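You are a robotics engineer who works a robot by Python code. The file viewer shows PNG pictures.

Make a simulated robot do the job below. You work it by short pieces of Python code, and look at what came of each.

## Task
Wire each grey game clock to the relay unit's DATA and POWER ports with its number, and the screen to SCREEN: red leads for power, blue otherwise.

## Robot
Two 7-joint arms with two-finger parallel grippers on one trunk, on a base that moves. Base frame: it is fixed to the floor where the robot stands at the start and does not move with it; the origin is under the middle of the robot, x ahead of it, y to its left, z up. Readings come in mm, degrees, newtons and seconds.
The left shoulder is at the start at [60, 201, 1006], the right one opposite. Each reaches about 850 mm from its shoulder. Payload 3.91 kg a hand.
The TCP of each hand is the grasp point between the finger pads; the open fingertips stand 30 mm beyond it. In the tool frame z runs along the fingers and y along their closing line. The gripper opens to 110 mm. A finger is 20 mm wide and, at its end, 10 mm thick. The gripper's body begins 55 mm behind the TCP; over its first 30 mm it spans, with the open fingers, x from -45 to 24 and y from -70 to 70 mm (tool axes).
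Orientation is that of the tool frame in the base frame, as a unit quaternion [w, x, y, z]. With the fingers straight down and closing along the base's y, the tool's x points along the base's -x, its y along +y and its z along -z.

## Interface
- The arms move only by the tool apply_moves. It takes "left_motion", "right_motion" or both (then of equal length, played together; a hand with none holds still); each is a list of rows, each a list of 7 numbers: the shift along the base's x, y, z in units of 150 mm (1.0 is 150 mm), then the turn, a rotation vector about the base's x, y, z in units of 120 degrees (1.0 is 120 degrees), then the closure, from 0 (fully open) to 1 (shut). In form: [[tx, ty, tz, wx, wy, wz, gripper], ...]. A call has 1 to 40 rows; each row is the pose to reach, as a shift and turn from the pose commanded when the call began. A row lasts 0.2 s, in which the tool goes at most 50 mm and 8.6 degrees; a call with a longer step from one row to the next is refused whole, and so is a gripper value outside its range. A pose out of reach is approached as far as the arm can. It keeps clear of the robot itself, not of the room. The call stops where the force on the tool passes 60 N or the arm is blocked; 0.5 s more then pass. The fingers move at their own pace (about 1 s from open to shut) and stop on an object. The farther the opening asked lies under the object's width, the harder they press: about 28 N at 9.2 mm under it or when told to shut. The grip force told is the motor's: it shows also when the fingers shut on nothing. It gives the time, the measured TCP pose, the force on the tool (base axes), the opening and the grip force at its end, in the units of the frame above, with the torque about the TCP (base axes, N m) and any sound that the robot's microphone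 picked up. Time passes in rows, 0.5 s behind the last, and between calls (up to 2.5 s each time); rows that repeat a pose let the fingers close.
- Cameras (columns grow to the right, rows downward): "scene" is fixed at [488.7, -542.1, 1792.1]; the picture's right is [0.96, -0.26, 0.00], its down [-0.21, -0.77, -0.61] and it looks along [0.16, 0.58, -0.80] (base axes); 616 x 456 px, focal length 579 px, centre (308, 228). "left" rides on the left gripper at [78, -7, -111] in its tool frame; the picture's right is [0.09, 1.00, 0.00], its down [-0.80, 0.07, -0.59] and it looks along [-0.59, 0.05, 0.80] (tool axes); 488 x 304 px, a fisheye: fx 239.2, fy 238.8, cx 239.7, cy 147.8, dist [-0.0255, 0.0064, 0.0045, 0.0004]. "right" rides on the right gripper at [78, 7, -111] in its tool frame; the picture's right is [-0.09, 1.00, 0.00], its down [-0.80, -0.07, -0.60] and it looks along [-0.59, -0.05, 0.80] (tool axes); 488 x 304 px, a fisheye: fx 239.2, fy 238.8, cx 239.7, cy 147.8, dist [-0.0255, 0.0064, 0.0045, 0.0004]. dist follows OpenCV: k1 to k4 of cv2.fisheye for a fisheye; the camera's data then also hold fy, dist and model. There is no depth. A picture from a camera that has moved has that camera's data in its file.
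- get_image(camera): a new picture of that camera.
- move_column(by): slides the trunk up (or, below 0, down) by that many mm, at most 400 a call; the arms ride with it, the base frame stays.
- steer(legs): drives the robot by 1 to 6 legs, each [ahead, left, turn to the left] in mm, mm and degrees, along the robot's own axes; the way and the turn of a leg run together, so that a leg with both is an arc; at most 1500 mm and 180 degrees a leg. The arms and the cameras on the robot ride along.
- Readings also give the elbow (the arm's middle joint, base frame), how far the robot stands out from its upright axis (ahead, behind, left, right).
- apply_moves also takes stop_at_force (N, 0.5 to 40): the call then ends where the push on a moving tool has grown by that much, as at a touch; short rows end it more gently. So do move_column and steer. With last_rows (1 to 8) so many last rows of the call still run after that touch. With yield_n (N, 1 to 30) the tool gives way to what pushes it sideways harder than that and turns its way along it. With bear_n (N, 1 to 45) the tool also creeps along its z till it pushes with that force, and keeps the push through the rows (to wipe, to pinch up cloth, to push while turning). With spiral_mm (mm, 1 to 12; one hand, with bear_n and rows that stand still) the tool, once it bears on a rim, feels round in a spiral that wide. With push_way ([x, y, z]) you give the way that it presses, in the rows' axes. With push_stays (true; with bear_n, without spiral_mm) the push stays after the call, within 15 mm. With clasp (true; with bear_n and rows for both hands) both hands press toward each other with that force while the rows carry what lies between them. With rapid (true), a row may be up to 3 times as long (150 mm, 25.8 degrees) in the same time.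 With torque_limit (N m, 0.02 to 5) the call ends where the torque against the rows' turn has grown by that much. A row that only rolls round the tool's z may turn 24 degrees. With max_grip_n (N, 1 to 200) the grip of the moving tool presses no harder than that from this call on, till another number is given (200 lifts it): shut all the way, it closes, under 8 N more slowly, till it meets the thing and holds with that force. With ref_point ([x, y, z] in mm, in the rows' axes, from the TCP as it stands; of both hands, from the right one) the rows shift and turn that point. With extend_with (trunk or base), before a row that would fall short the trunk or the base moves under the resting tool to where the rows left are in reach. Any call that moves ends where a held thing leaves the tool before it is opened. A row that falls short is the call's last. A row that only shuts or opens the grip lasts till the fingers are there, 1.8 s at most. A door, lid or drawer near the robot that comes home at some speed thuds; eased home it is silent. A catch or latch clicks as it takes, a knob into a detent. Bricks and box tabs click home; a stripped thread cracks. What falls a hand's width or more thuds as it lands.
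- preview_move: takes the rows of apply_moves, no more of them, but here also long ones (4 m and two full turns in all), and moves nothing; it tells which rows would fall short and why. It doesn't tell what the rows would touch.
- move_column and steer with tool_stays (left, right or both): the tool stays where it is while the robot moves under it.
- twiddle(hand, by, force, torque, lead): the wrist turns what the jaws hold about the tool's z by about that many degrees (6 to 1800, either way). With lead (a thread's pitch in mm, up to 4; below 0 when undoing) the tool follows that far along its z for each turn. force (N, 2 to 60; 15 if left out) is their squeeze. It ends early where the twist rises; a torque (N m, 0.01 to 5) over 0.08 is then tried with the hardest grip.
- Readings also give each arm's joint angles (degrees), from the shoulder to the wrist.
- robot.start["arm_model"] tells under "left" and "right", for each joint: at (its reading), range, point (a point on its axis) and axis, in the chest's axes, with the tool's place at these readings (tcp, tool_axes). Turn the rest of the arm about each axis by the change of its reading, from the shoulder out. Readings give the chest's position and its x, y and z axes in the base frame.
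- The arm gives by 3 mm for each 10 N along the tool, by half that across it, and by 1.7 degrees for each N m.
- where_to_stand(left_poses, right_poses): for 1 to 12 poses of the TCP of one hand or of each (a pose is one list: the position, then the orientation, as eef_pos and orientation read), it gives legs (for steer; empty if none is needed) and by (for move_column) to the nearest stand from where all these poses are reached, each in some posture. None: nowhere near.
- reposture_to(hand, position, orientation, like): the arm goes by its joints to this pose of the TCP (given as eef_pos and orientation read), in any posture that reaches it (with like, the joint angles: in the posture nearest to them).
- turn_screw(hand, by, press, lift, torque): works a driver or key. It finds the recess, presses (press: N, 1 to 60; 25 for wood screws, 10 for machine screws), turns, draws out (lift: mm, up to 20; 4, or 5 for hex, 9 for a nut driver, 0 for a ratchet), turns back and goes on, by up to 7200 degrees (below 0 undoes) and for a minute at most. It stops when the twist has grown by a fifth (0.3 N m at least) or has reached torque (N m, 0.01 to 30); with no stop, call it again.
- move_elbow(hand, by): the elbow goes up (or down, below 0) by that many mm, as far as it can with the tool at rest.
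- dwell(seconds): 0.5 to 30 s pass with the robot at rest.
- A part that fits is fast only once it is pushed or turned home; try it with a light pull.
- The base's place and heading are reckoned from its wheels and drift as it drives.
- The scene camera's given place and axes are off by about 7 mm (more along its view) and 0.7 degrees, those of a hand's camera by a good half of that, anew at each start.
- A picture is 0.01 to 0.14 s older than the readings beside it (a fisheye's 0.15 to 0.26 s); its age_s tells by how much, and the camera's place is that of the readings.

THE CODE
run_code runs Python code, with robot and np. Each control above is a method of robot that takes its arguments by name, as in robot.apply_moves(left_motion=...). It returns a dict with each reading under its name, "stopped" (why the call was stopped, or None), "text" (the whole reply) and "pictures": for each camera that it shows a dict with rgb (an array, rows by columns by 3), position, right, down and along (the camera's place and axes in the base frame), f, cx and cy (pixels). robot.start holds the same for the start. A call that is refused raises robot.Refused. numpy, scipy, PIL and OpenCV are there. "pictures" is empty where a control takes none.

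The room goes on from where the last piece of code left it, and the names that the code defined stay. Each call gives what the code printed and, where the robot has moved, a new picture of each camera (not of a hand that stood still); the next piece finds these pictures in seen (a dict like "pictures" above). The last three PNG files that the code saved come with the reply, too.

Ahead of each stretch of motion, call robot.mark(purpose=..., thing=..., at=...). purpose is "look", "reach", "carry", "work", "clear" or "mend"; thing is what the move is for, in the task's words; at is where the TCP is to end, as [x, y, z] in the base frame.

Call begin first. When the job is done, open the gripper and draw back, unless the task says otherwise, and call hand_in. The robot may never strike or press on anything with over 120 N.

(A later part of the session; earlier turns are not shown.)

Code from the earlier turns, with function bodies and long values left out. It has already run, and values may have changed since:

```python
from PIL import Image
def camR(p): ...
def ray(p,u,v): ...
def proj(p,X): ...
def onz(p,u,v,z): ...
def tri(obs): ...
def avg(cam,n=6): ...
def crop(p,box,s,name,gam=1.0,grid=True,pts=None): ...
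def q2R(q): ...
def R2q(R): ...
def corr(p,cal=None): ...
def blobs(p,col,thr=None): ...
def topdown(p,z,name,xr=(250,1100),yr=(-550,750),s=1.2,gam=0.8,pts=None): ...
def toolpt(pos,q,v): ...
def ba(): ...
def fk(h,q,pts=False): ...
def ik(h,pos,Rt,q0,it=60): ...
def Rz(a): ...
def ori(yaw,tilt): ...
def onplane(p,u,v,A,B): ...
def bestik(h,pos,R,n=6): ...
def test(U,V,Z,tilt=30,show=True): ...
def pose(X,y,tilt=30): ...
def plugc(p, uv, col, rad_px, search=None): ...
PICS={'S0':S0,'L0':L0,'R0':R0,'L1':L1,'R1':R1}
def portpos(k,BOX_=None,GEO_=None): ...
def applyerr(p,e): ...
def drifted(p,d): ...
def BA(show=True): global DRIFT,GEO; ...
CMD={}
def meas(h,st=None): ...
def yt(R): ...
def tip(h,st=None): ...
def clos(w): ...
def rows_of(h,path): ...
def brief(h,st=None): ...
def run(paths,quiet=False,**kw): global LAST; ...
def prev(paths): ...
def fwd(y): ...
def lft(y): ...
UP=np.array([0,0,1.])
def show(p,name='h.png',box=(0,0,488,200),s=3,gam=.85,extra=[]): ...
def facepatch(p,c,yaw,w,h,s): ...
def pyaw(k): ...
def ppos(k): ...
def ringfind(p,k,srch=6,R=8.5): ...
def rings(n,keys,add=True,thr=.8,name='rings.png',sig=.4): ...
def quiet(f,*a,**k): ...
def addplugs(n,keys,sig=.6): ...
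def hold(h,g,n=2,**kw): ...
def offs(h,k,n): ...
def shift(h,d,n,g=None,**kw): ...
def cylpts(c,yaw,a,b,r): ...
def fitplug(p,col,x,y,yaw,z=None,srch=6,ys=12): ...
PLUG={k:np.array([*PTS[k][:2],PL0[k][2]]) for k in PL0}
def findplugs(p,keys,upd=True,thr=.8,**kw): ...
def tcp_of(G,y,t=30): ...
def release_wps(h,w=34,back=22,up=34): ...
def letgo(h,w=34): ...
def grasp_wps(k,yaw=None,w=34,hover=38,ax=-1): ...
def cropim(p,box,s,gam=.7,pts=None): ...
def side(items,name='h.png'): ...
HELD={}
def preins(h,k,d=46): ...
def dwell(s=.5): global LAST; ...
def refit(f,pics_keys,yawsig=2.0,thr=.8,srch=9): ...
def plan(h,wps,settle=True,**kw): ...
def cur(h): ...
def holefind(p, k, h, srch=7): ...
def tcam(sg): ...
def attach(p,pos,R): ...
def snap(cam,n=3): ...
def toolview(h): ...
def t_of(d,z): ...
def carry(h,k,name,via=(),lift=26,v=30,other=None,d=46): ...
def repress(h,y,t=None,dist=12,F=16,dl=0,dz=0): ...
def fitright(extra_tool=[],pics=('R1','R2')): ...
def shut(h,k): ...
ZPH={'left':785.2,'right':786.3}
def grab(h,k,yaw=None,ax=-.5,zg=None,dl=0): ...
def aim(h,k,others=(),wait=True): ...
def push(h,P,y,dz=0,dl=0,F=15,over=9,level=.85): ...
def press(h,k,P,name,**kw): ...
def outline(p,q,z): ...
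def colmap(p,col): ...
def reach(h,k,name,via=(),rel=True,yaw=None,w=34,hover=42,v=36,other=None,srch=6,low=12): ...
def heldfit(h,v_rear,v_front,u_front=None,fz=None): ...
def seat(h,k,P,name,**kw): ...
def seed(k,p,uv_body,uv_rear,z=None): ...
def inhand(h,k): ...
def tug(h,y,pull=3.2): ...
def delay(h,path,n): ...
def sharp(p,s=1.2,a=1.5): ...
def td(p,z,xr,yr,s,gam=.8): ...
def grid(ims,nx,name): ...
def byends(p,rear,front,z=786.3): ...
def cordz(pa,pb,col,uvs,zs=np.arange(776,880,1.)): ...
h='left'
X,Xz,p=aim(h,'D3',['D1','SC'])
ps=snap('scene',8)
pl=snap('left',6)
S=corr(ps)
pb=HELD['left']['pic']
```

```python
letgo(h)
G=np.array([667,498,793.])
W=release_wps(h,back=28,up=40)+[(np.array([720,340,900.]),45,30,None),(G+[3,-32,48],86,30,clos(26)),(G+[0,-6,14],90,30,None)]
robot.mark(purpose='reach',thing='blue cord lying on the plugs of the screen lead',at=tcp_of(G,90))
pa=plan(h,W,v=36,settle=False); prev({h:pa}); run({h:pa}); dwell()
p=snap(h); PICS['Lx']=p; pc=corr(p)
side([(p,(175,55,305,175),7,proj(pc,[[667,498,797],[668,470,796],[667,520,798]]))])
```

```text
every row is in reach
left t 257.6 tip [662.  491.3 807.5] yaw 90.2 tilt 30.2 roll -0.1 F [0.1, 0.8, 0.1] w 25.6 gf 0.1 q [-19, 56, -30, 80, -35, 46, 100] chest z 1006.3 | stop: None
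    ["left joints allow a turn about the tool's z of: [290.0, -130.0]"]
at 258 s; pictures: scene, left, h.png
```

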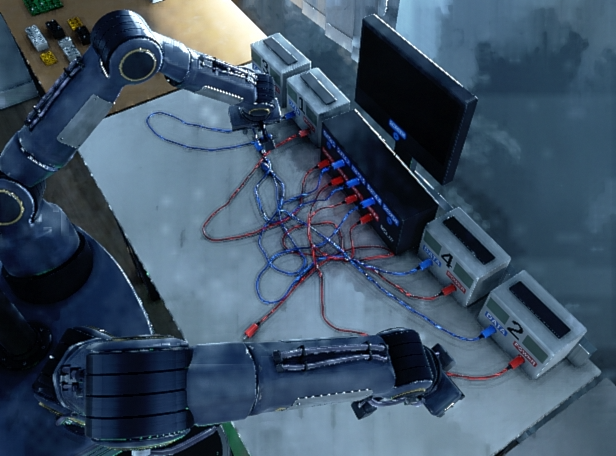

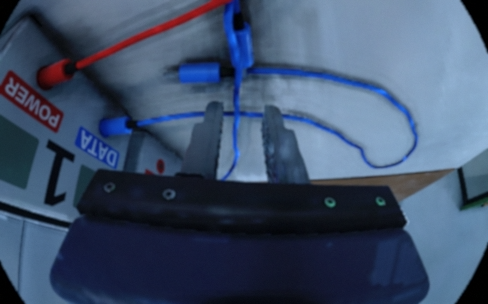

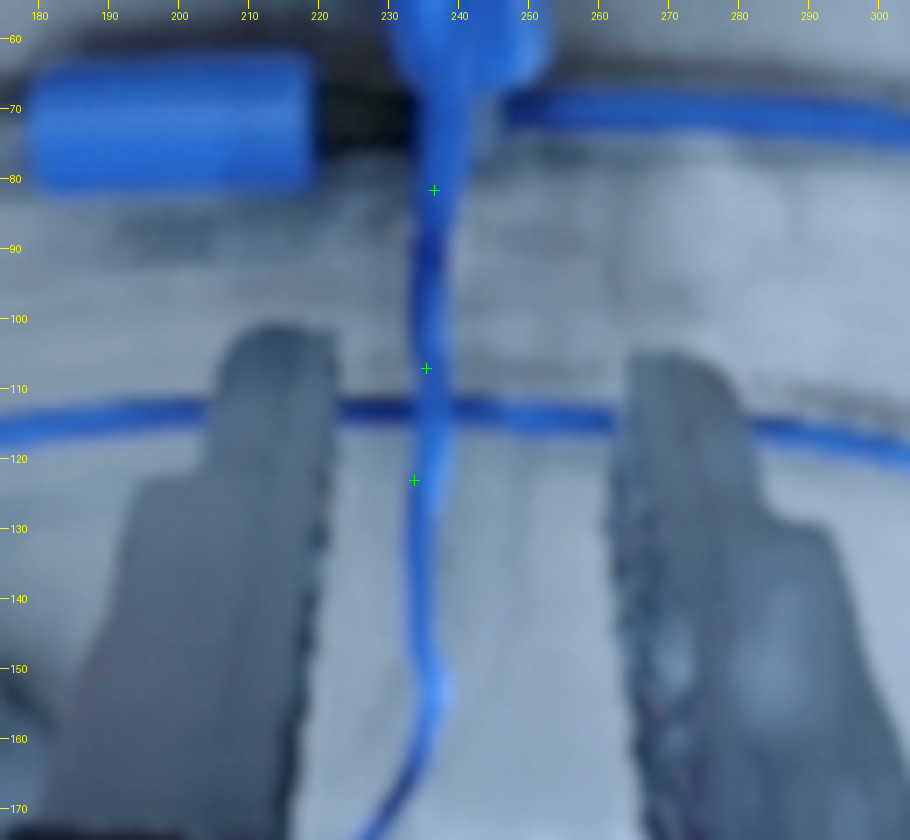

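```python
for z in (785,790,795): print(onz(pc,236,113.3,z).round(1),onz(pc,200,73,z).round(1))
CMD.pop(h,None)
G=np.array([666.5,496,792.5])
pa=plan(h,[(G,90,30,None)],v=9,w=4,settle=False); pa.append(pa[-1]); pa.append((pa[-1][0],pa[-1][1],1.0,pa[-1][3]))
run({h:pa}); p=snap(h); side([(p,(185,55,295,165),6)])
```

```text
[665.5 525.9 785. ] [692.8 476.6 785. ]
[665.8 517.7 790. ] [691.8 470.8 790. ]
[666.  509.6 795. ] [690.7 465.  795. ]
left t 259.8 tip [665.2 497.6 792.8] yaw 89.9 tilt 30.1 roll 0.1 F [1.2, 0.2, 0.7] w 2.6 gf 28.0 q [-18, 58, -30, 78, -35, 45, 99] chest z 1006.3 | stop: None
    ["left joints allow a turn about the tool's z of: [290.0, -130.0]"]
at 260 s; pictures: scene, left, h.png
```

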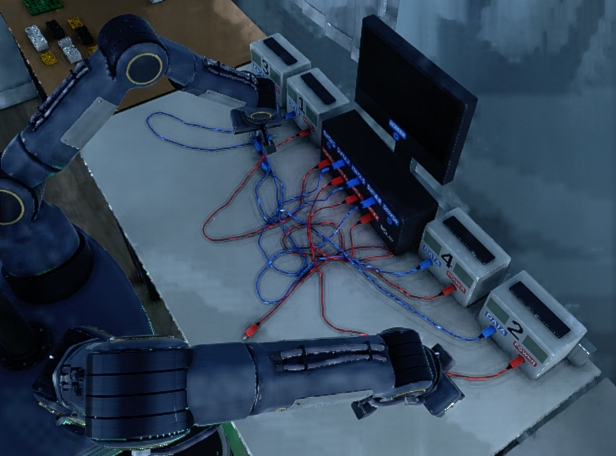

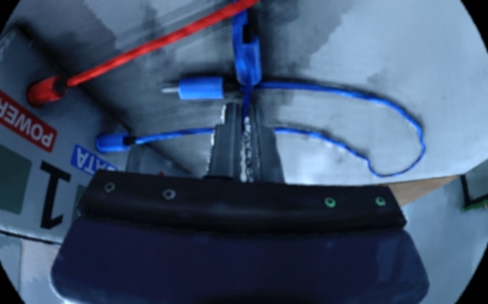

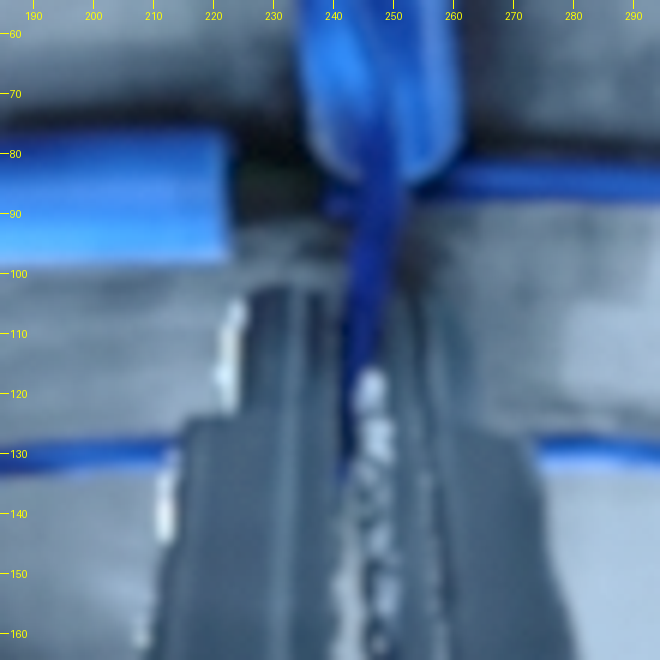

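```python
E=np.array([596,526,800.])
robot.mark(purpose='carry',thing='blue cord lying on the plugs of the screen lead, laid aside',at=tcp_of(E,96))
pa=plan(h,[(np.array([662,508,835.]),90,30,None),(np.array([618,526,838.]),95,30,None),(E,96,30,None)],v=24,settle=False)
run({h:pa},stop_at_force=None) if False else run({h:pa}); dwell()
ps=snap('scene',6); crop(ps,(205,105,335,255),6,'sc.png',gam=.7)
p=snap(h); topdown(corr(p),785,'tl.png',xr=(540,760),yr=(380,680),s=4)
```

```text
left t 261.9 tip [597.3 526.4 798.1] yaw 95.9 tilt 29.9 roll 0.1 F [0.4, -0.6, 0.6] w 2.6 gf 27.7 q [-17, 51, -33, 90, -38, 40, 104] chest z 1007.8 | stop: None
    ["left joints allow a turn about the tool's z of: [290.0, -140.0]"]
at 262 s; pictures: scene, left, sc.png, tl.png
```

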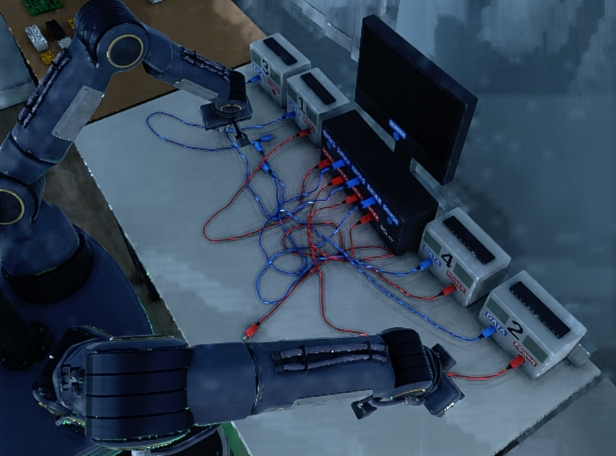

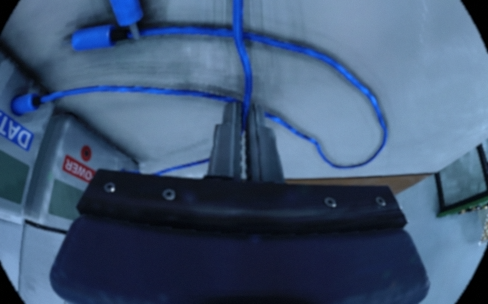

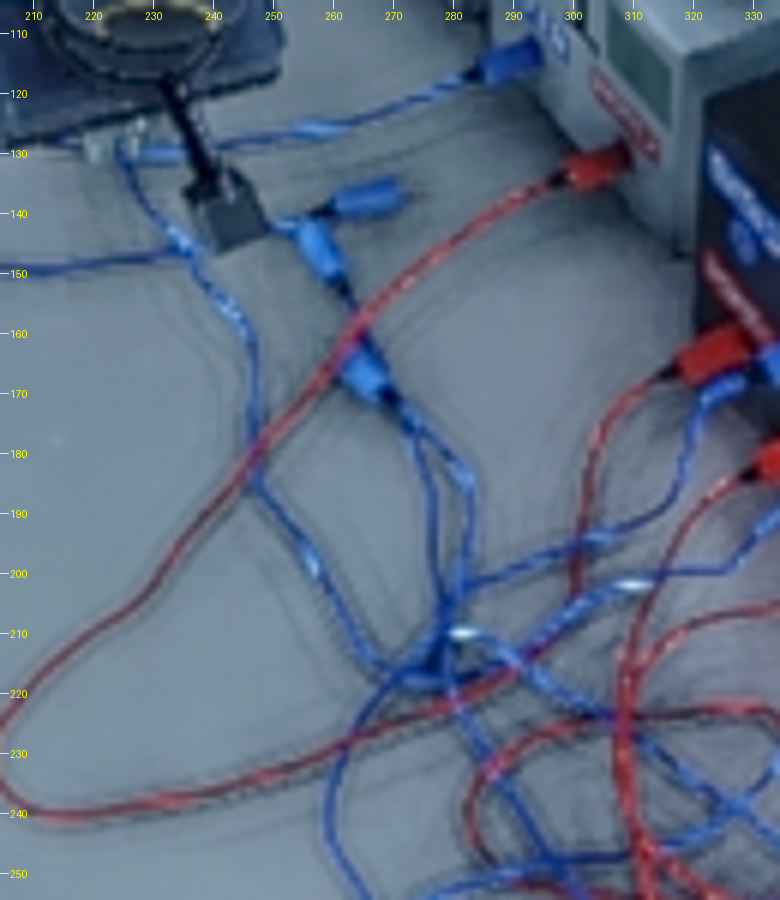

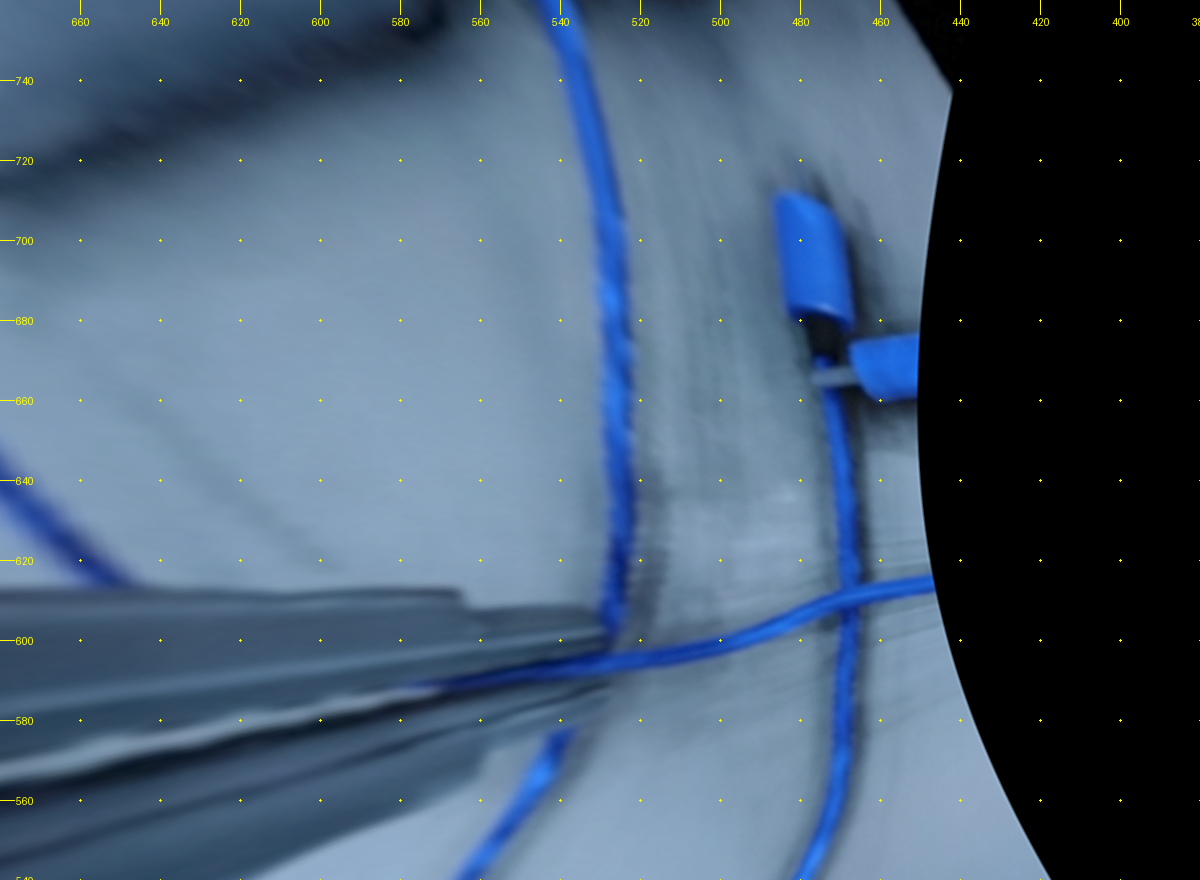

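```python
robot.mark(purpose='clear',thing='blue cord laid aside',at=tcp_of(tip(h)+[5,-20,40],96))
hold(h,clos(26),1,quiet=True)
findplugs(ps,['A1'],thr=.5,z=785.2,upd=False)
PLUG['A1']=np.array([669.,382.,113.]); a=113; G=np.array([669,382,785.])
W=[(tip(h)+[4,-18,38],97,30,None),(np.array([655,400,845.]),106,30,None),(G-fwd(a)*30+UP*36,a,30,None),(G-fwd(a)*17+UP*11,a,30,None)]
robot.mark(purpose='reach',thing='blue lead for the screen (first plug)',at=tcp_of(G,a))
pa=plan(h,W,v=32,settle=False); prev({h:pa}); run({h:pa}); dwell()
p=snap(h); findplugs(p,['A1'],thr=.6,z=ZPH[h]); side([(p,(185,55,305,165),8,outline(p,PLUG['A1'],ZPH[h]))])
topdown(corr(p),783,'tl.png',xr=(620,740),yr=(300,470),s=7)
```

```text
A1 [671.8 375.7 103.8] score 0.74 change [ -0.7  -4.6 -11.5] 
every row is in reach
left t 265.5 tip [676.4 365.9 796.5] yaw 113.2 tilt 30.2 roll 0.1 F [-0.2, 0.0, 0.3] w 25.9 gf 0.1 q [-28, 67, -28, 67, -23, 68, 122] chest z 1006.2 | stop: None
    ["left joints allow a turn about the tool's z of: [310.0, -90.0]"]
A1 [669.2 379.5 114.1] score 0.61 change [ 0.2 -2.5  1.1]
at 266 s; pictures: scene, left, h.png, tl.png
```

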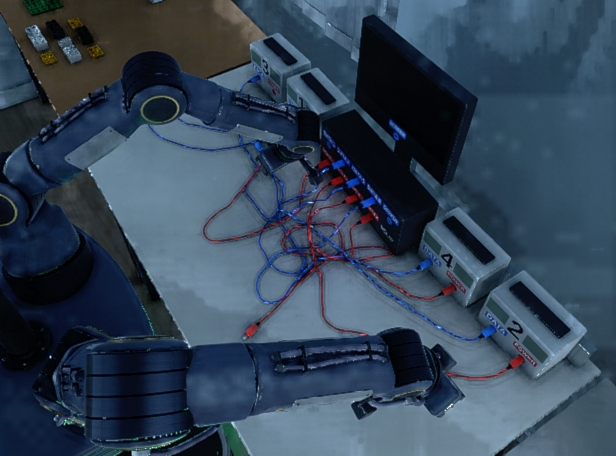

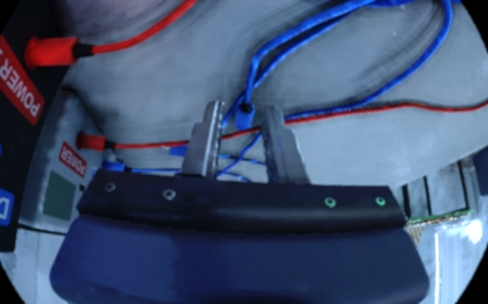

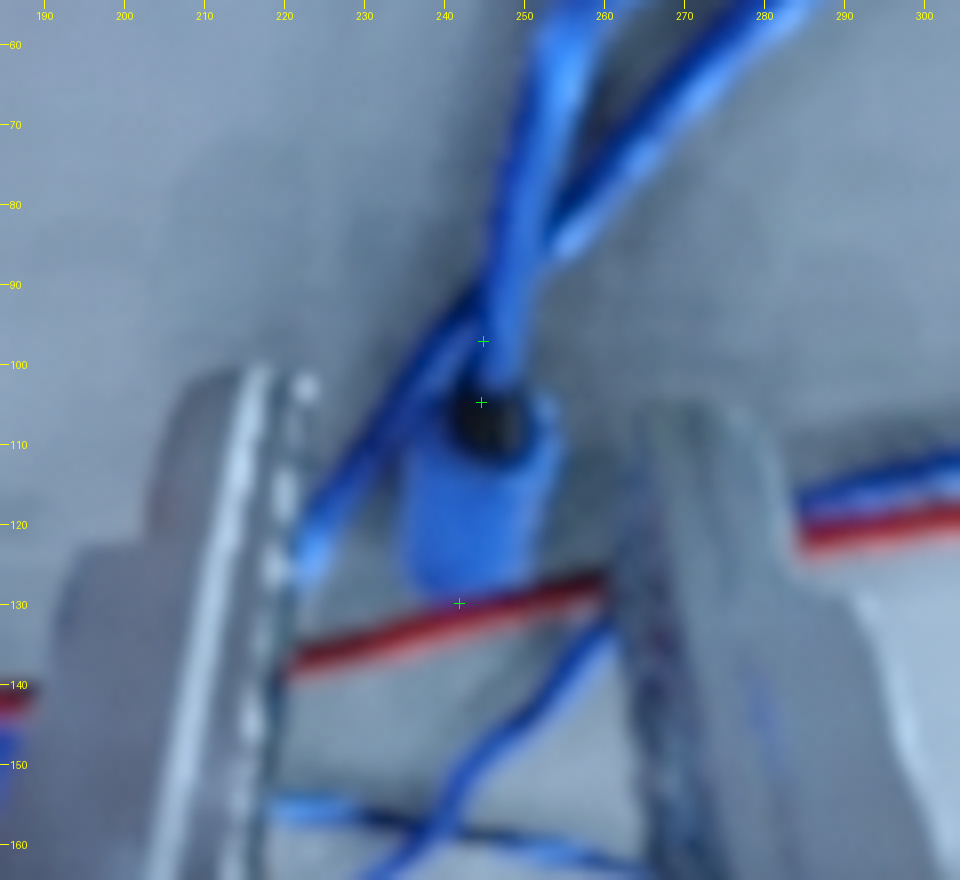

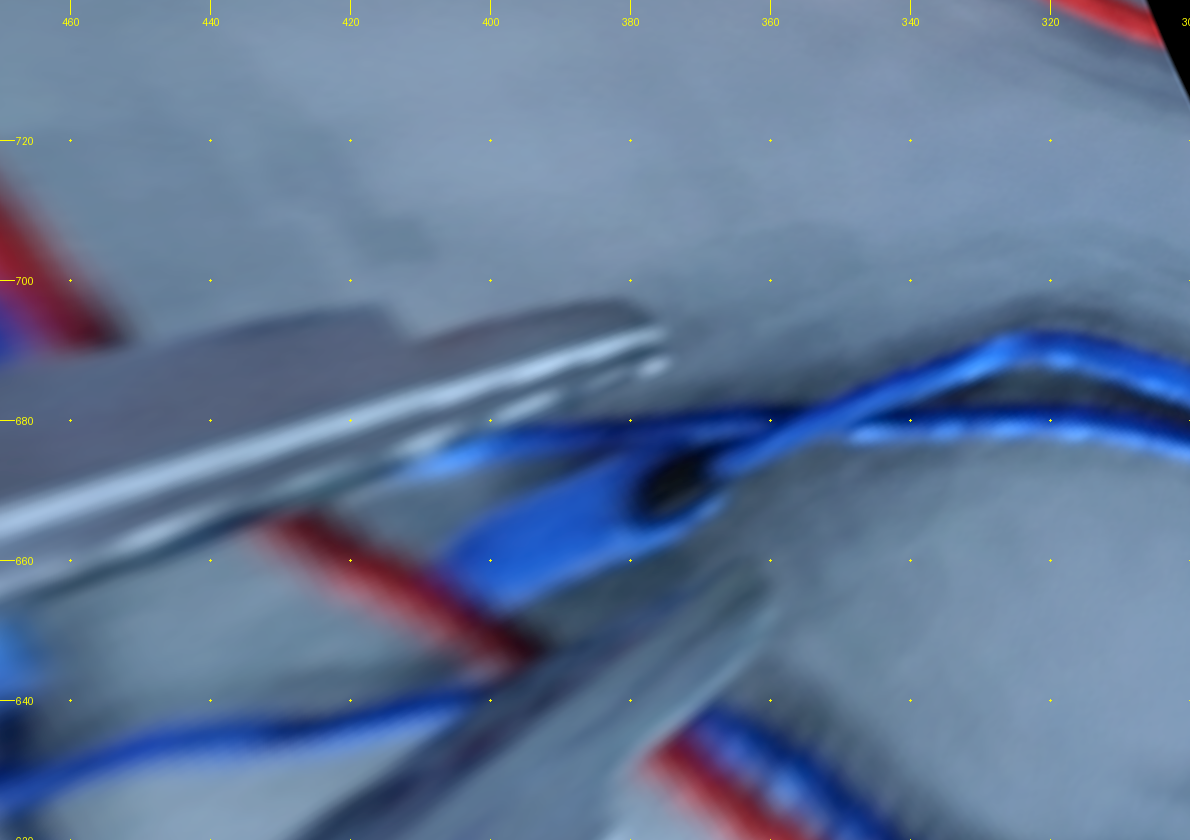

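```python
ps=snap('scene',8); crop(ps,(225,135,305,225),10,'sc.png',gam=.7)
crop(p,(200,60,400,190),6,'lc.png',gam=.8)
cordz(p,ps,'b',[(300,115),(330,109),(360,103),(380,91),(250,142),(240,154)],zs=np.arange(776,815,1.))
cordz(p,ps,'r',[(225,137),(245,131),(290,121),(320,116),(360,110),(400,104)],zs=np.arange(776,815,1.))
```

```text
(300, 115) [([639.0, 350.0, 791.0], 0.1), ([651.0, 337.0, 802.0], 0.1), ([659.0, 328.0, 809.0], 0.1), ([661.0, 326.0, 811.0], 0.1)]
(330, 109) [([622.0, 336.0, 787.0], 0.1), ([630.0, 329.0, 794.0], 0.1), ([651.0, 313.0, 810.0], 0.1), ([654.0, 310.0, 813.0], 0.1)]
(360, 103) [([606.0, 318.0, 785.0], 0.3)]
(380, 91) [([612.0, 297.0, 789.0], 0.3)]
(250, 142) [([640.0, 420.0, 785.0], 0.3), ([652.0, 400.0, 796.0], 0.2), ([658.0, 388.0, 802.0], 0.2), ([665.0, 375.0, 809.0], 0.2)]
(240, 154) [([634.0, 454.0, 784.0], 0.3), ([662.0, 397.0, 810.0], 0.3)]
(225, 137) []
(245, 131) []
(290, 121) [([639.0, 362.0, 790.0], 0.1)]
(320, 116) [([621.0, 347.0, 787.0], 0.1)]
(360, 110) [([599.0, 325.0, 785.0], 0.1)]
(400, 104) [([571.0, 300.0, 781.0], 0.1)]
at 266 s; pictures: sc.png, lc.png
```

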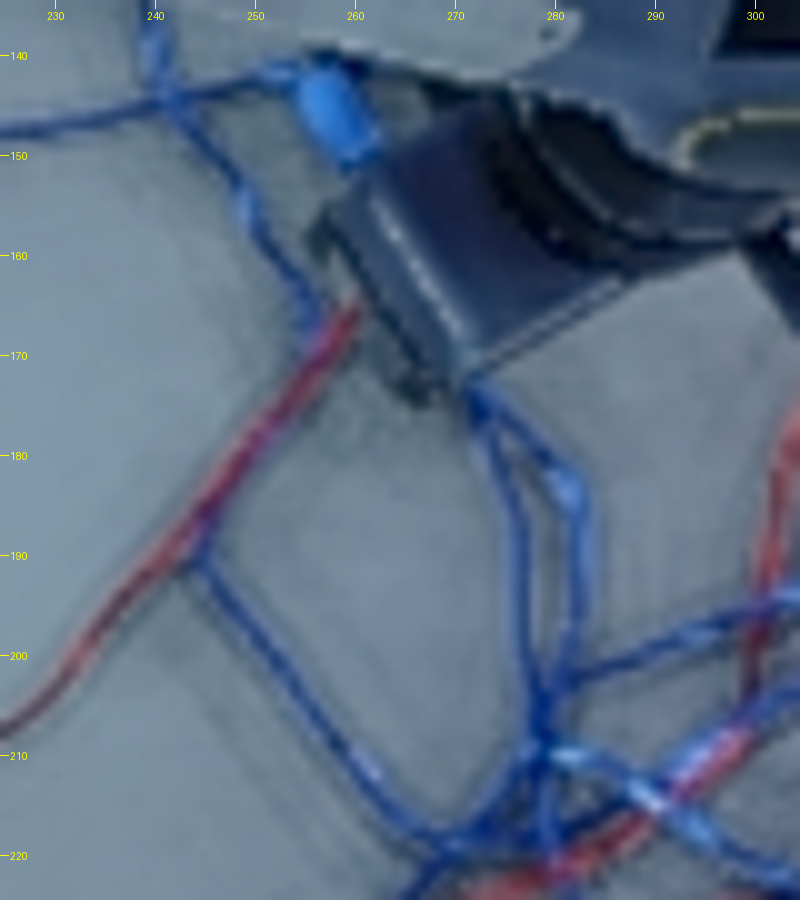

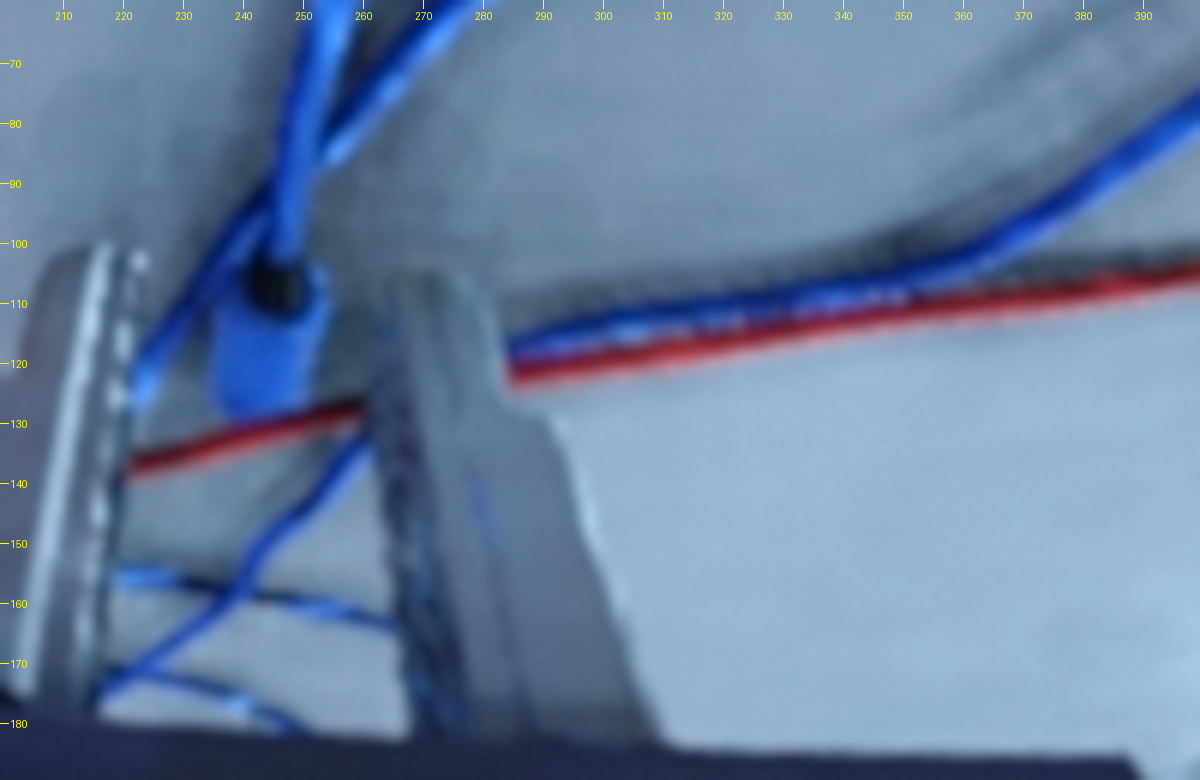

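```python
a=114
W=[(np.array([675,368,787.3]),a,11,None),(np.array([668.5,380.5,786.3]),a,10,clos(25)),(np.array([652.8,374,786.2]),a,10,clos(17.5))]
pa=plan(h,W,v=9,w=7,settle=False); print(len(pa)); prev({h:pa}); run({h:pa}); dwell()
p=snap(h); PLUG['A1']=np.array([654.8,374.9,114.]); findplugs(p,['A1'],thr=.6,z=ZPH[h]); side([(p,(185,55,305,165),8,outline(p,PLUG['A1'],ZPH[h]))])
topdown(corr(p),782,'tl.png',xr=(600,720),yr=(300,470),s=7)
```

```text
8
every row is in reach
left t 268.5 tip [652.9 374.5 786.1] yaw 113.9 tilt 10.1 roll -0.3 F [0.1, -0.2, 0.8] w 21.8 gf 0.1 q [-19, 54, -21, 80, -16, 52, 114] chest z 1006.2 | stop: None
    ["left joints allow a turn about the tool's z of: [310.0, -100.0]"]
A1 [653.2 373.7 123.7] score 0.80 change [-1.6 -1.2  9.7]
at 269 s; pictures: scene, left, h.png, tl.png
```

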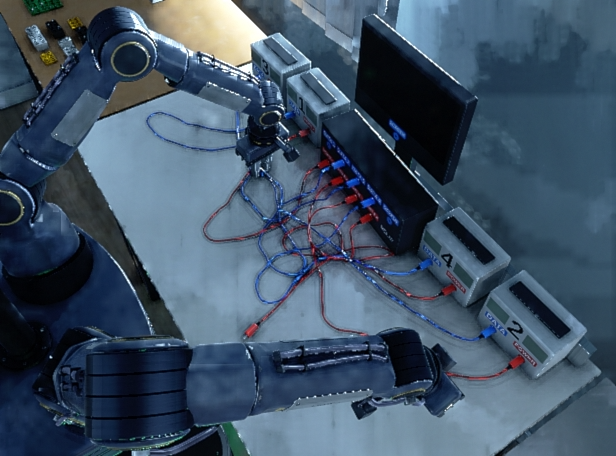

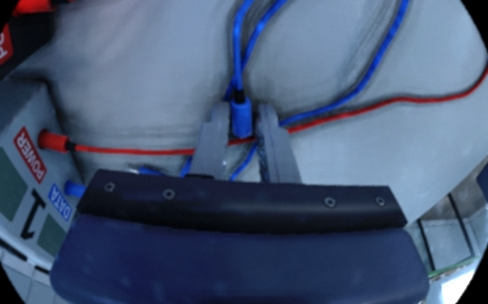

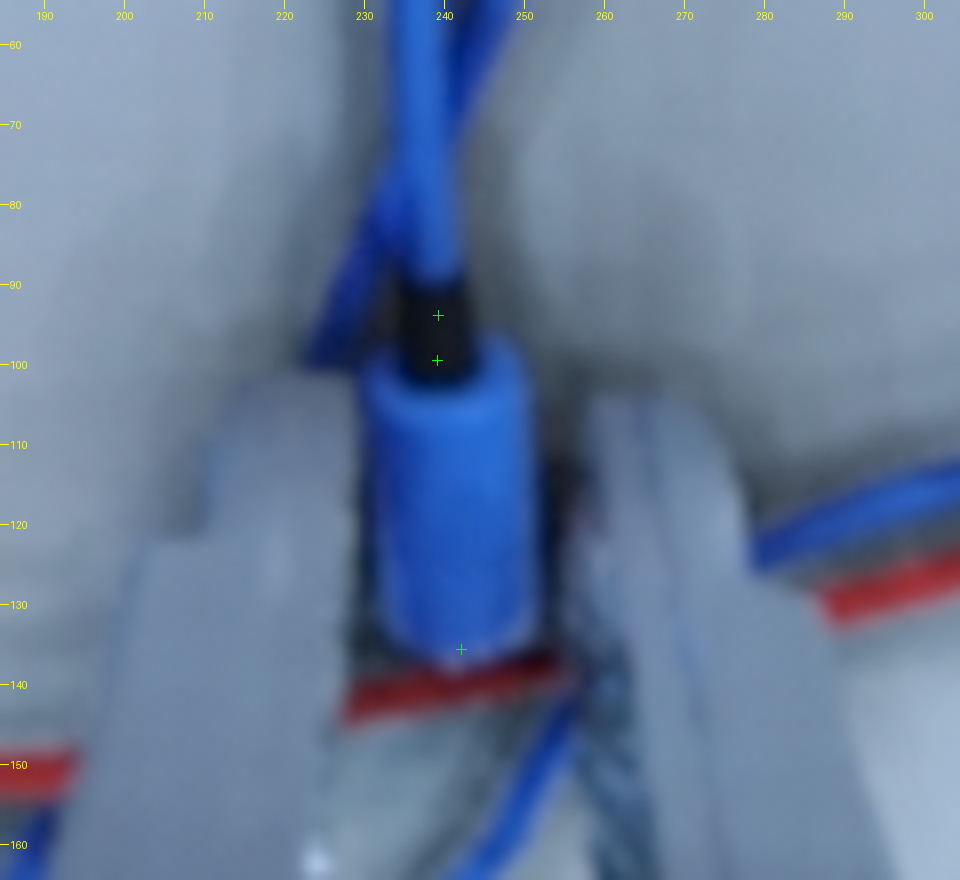

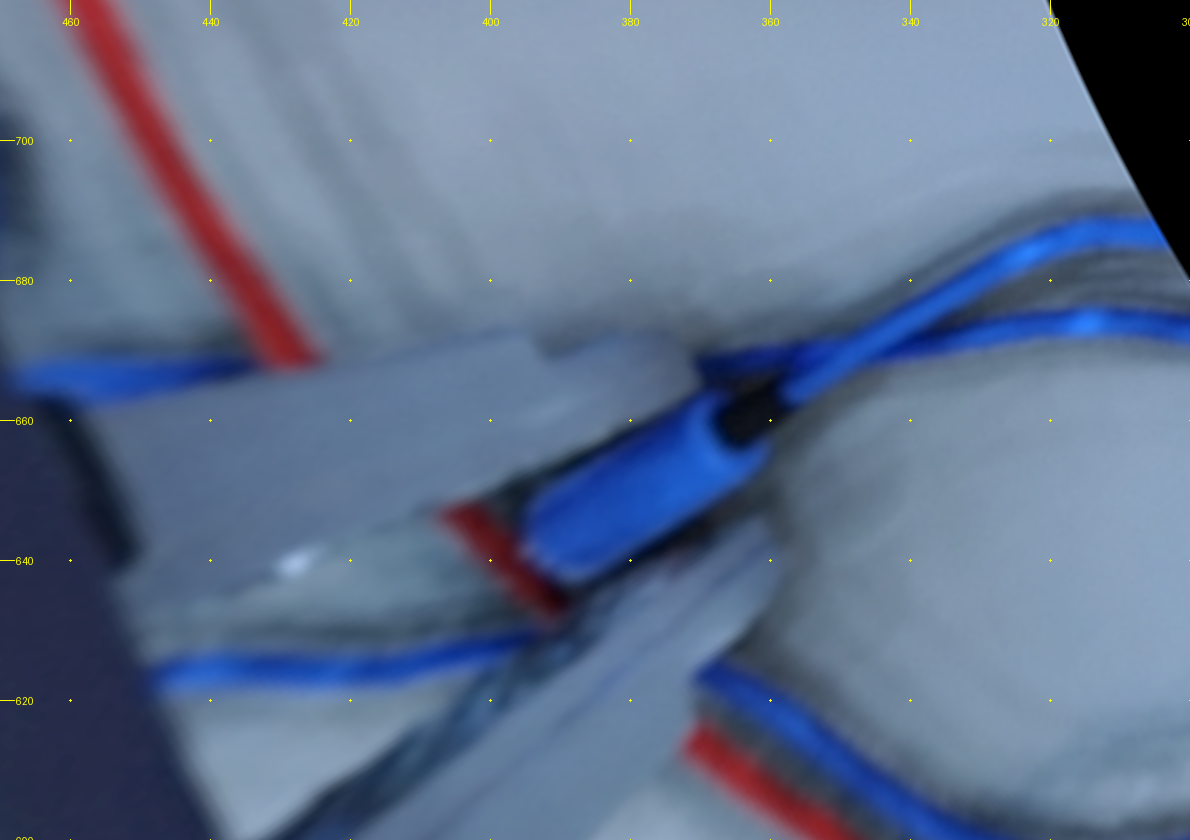

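```python
robot.mark(purpose='mend',thing='blue lead for the screen: shift the plug clear of its other leg',at=tcp_of(np.array([641,368,785.]),124))
hold(h,1.0,1)
T=tip(h)
W=[(T+[-1.5,-1,3.2],115,10,None),(np.array([642,368.5,789.5]),123,10,None),(np.array([640,367.5,786.4]),124,10,None)]
pa=plan(h,W,v=6,w=4,settle=False); print(len(pa)); run({h:pa}); dwell()
p=snap(h); PLUG['A1']=np.array([640,367.5,124.]); findplugs(p,['A1'],thr=.6,z=ZPH[h]); side([(p,(185,55,305,165),8,outline(p,PLUG['A1'],ZPH[h]))])
topdown(corr(p),782,'tl.png',xr=(600,720),yr=(300,470),s=7)
```

```text
left t 269.6 tip [653.2 374.4 786.2] yaw 114.0 tilt 10.4 roll -0.2 F [-0.3, -0.1, -0.5] w 11.7 gf 27.8 q [-19, 54, -22, 80, -16, 53, 114] chest z 1006.2 | stop: None
    ["left joints allow a turn about the tool's z of: [310.0, -100.0]"]
5
left t 271.0 tip [639.4 367.3 785.2] yaw 124.1 tilt 10.1 roll -0.2 F [0.3, 0.6, 0.8] w 11.7 gf 28.0 q [-21, 54, -24, 82, -13, 53, 122] chest z 1006.2 | stop: None
    ["left joints allow a turn about the tool's z of: [320.0, -90.0]"]
A1 [639.4 365.7 125.7] score 0.87 change [-0.6 -1.8  1.7]
at 272 s; pictures: scene, left, h.png, tl.png
```

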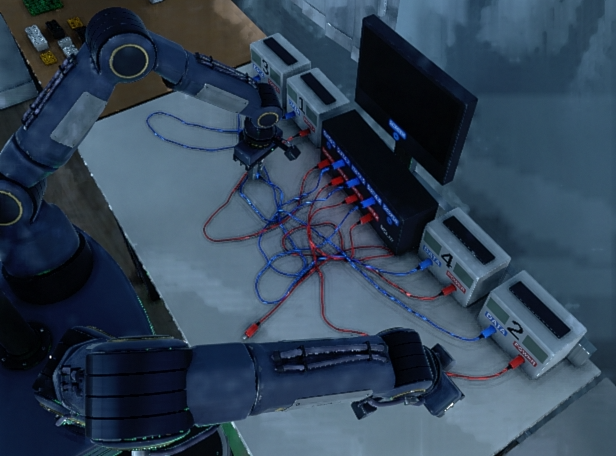

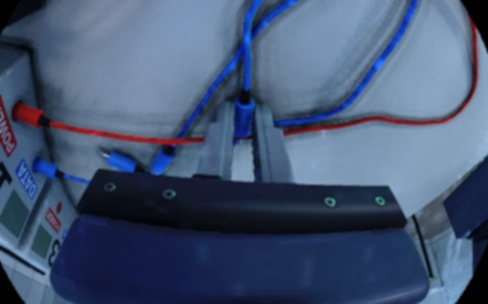

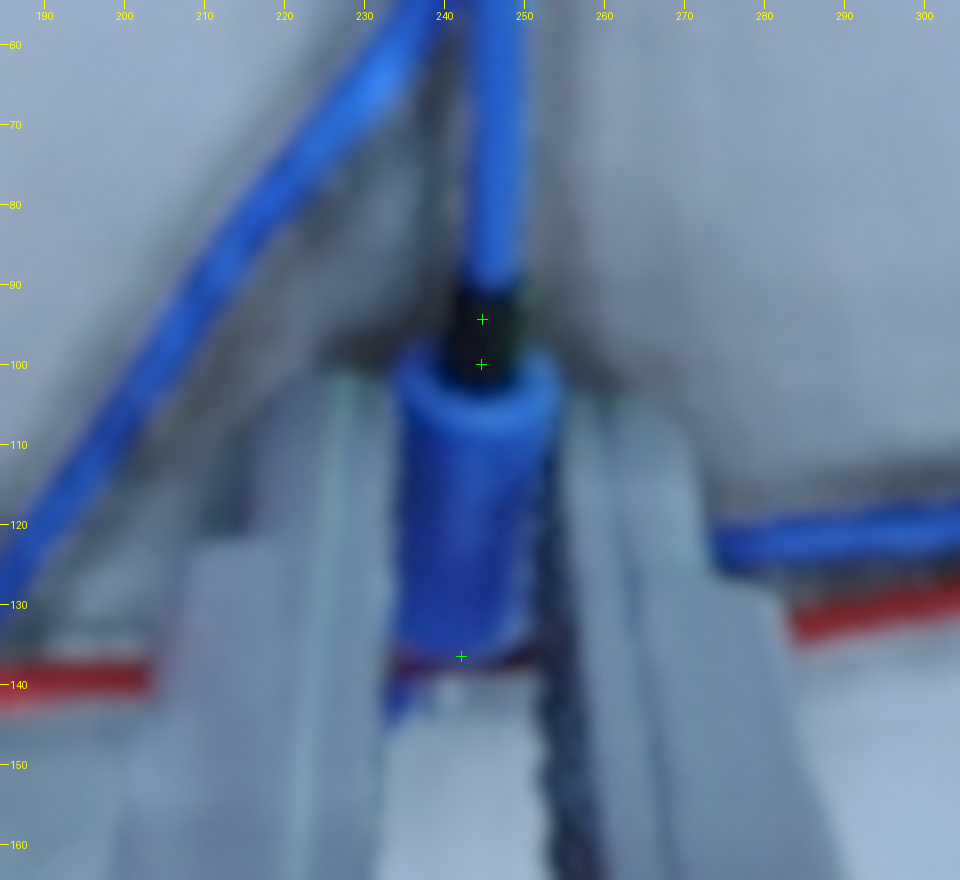

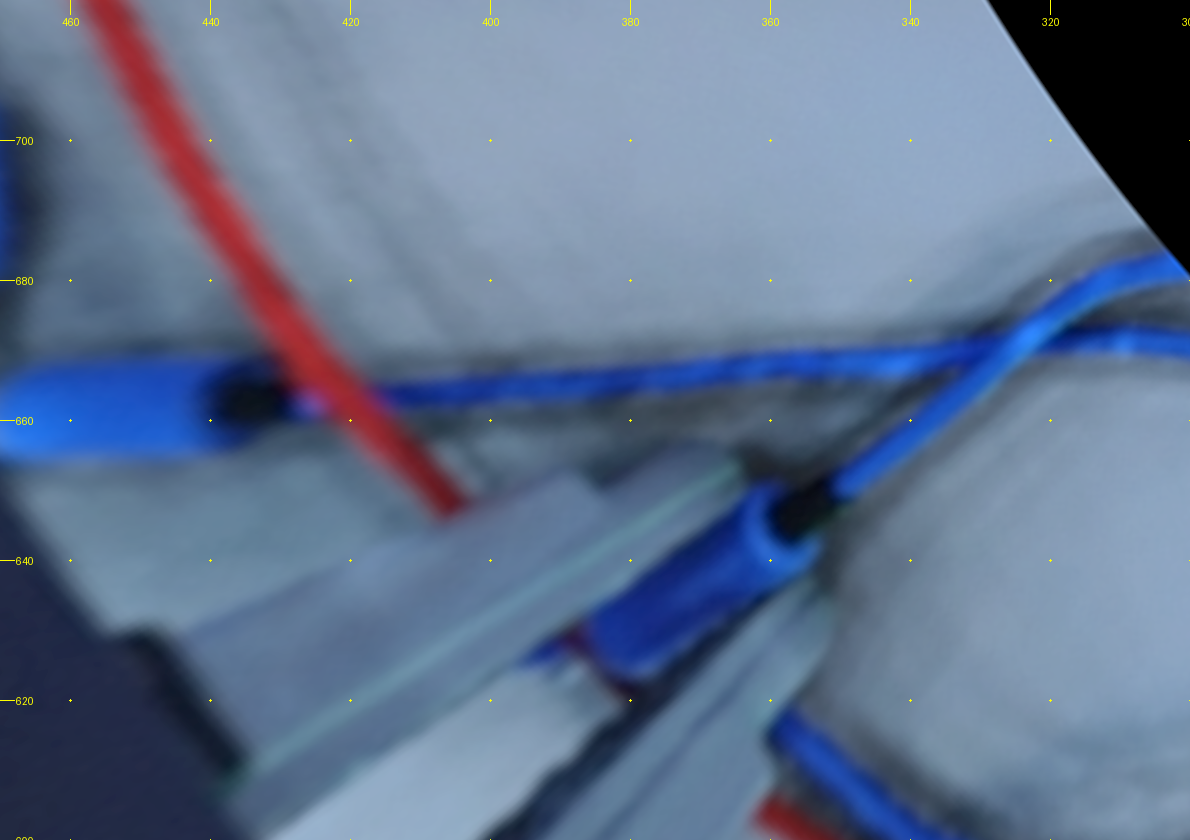

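```python
robot.mark(purpose='reach',thing='blue lead for the screen (first plug)',at=tcp_of(np.array([639.7,365.3,785.]),125))
hold(h,clos(19),1,quiet=True)
G=np.array([639.4,365.7,785.])-fwd(125)*.5
pa=plan(h,[(G,125,30,None)],v=9,w=7,settle=False); pa.append(pa[-1]); pa.append((pa[-1][0],pa[-1][1],1.0,pa[-1][3]))
r=prev({h:pa})
if 'every row is in reach' in r['text']:
    run({h:pa}); p=inhand(h,'A1'); side([(p,(185,65,295,165),7)])
```

```text
every row is in reach
left t 274.5 tip [639.6 366.  787. ] yaw 125.1 tilt 29.9 roll 0.3 F [0.4, -0.1, 2.6] w 11.8 gf 28.3 q [-28, 66, -30, 71, -18, 69, 130] chest z 1006.2 | stop: None
    ["left joints allow a turn about the tool's z of: [320.0, -80.0]"]
held A1 ax -2.0 lat 0.5 dz -2.5 dyaw 1.5 score 0.82
at 275 s; pictures: scene, left, h.png
```

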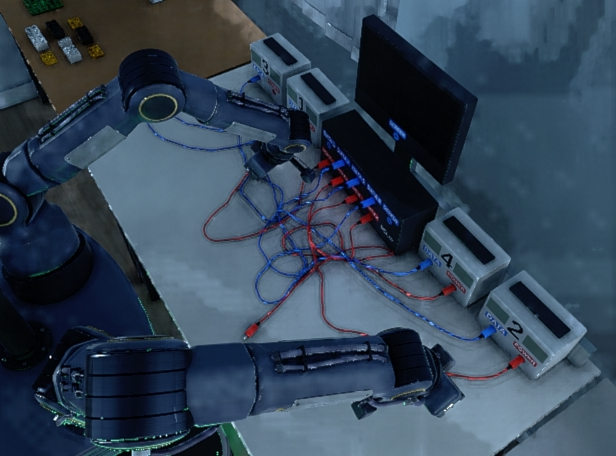

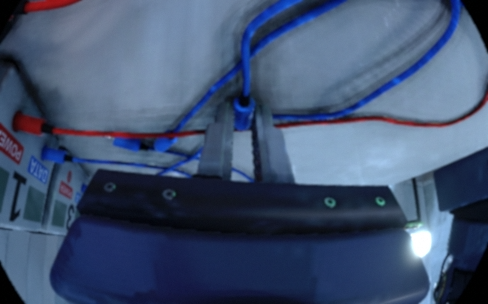

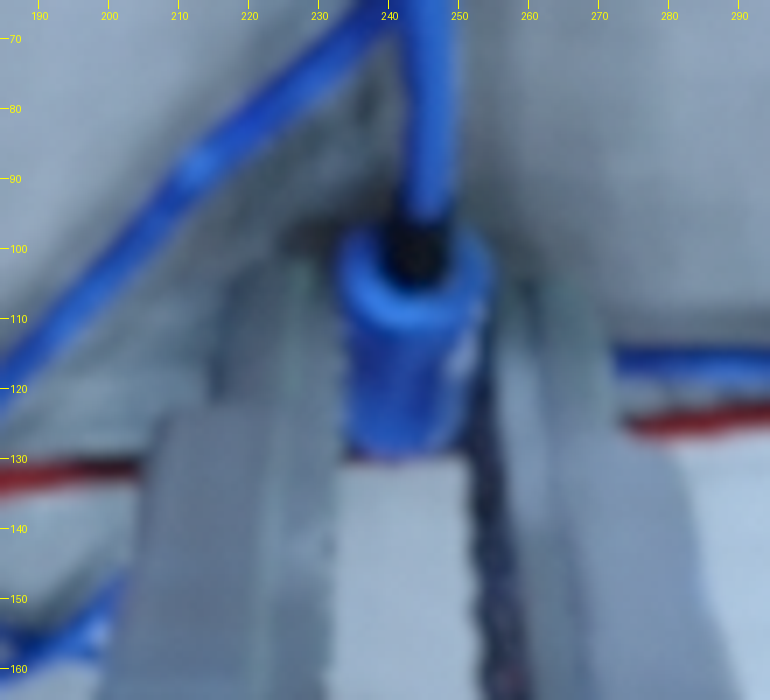

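```python
HELD[h]['dz']=-2.0
G,y=preins(h,'SC'); T=tip(h)
robot.mark(purpose='carry',thing="screen lead to the relay's SCREEN port",at=tcp_of(G+fwd(y)*33,y))
W=[(T-fwd(125)*22+UP*9,123,30,None),(np.array([672,305,838.]),100,30,None),(np.array([712,228,888.]),60,30,None),(np.array([765,125,898.]),24,30,None),(G-fwd(y)*18+UP*6,y+1,30,None),(G,y,30,None)]
pa=plan(h,W,v=30,settle=False); print(len(pa)); r=prev({h:pa})
if 'every row is in reach' in r['text']:
    run({h:pa})
    X,Xz,p=aim(h,'SC',[])
```

```text
19
every row is in reach
left t 278.8 tip [818.9  88.2 864.6] yaw 12.9 tilt 29.8 roll -0.3 F [-1.1, 0.4, 0.2] w 11.8 gf 28.3 q [-36, 66, -2, 62, -43, 45, 56] chest z 1006.4 | stop: None
    ["left joints allow a turn about the tool's z of: [240.0, -160.0]"]
hole SC [240.8 141.5] score 0.95 left 1.4 up -1.4 | at port height: fwd -2.9 left 1.3
plug line [[244.7, 93.5], [240.6, 130.8], [237.8, 143.0]] F [-0.6, 0.6, -0.5]
at 279 s; pictures: scene, left, h.png
```

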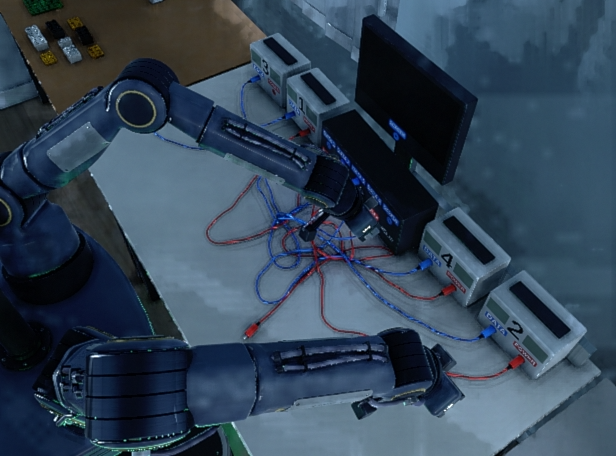

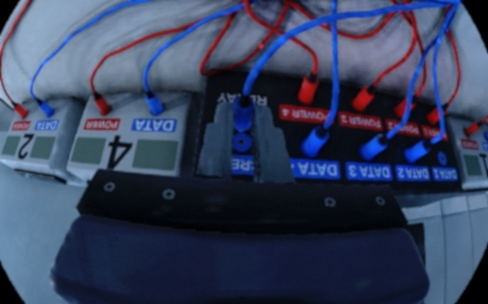

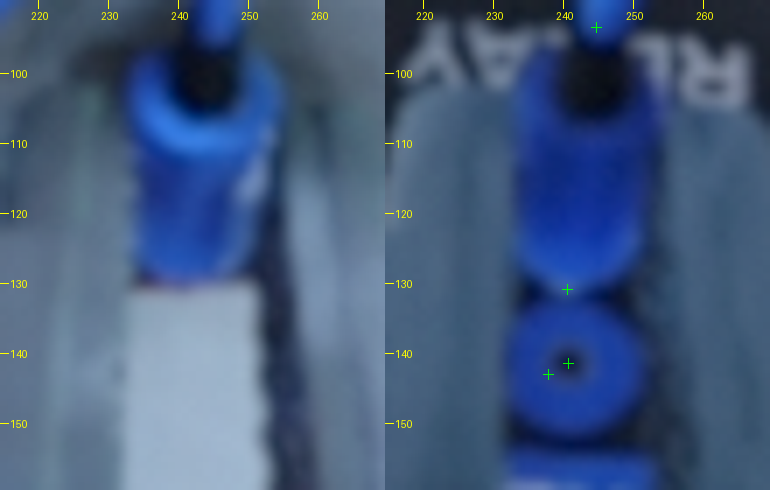

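```python
heldfit(h,94.7,131.2,240.6)
seat(h,'SC',(X+Xz)/2,"screen lead into the relay's SCREEN port",over=10,level=.6)
```

```text
front 11.7 ahead, -1.8 up, pitch 0.6, lat 0.0
to go 33.2, lat 2.3, up -1.1, tilt 29.6
left t 282.1 tip [852.6  97.5 863.4] yaw 12.8 tilt 28.9 roll 0.0 F [-2.0, -0.9, 0.2] w 11.8 gf 28.3 q [-33, 71, 1, 49, -41, 50, 49] chest z 1006.3 | stop: stopped in row 11 (left hand): the force on the tool changed by as much as was asked; the commanded pose now lies on the row's line, as far along as the tool got
    ["left joints allow a turn about the tool's z of: [230.0, -150.0]", 'heard: snap', "stopped in row 11 (left hand): the force on the tool changed by as much as was asked; the commanded pose now lies on the row's line, as far along as the tool got"]
barrel to face -2.7 lat -0.3 up 1.4 torque [0.02, 0.12, -0.04]
tug: went -0.1, pull 7.9 N []
OK
at 283 s; pictures: scene, left, h.png
```

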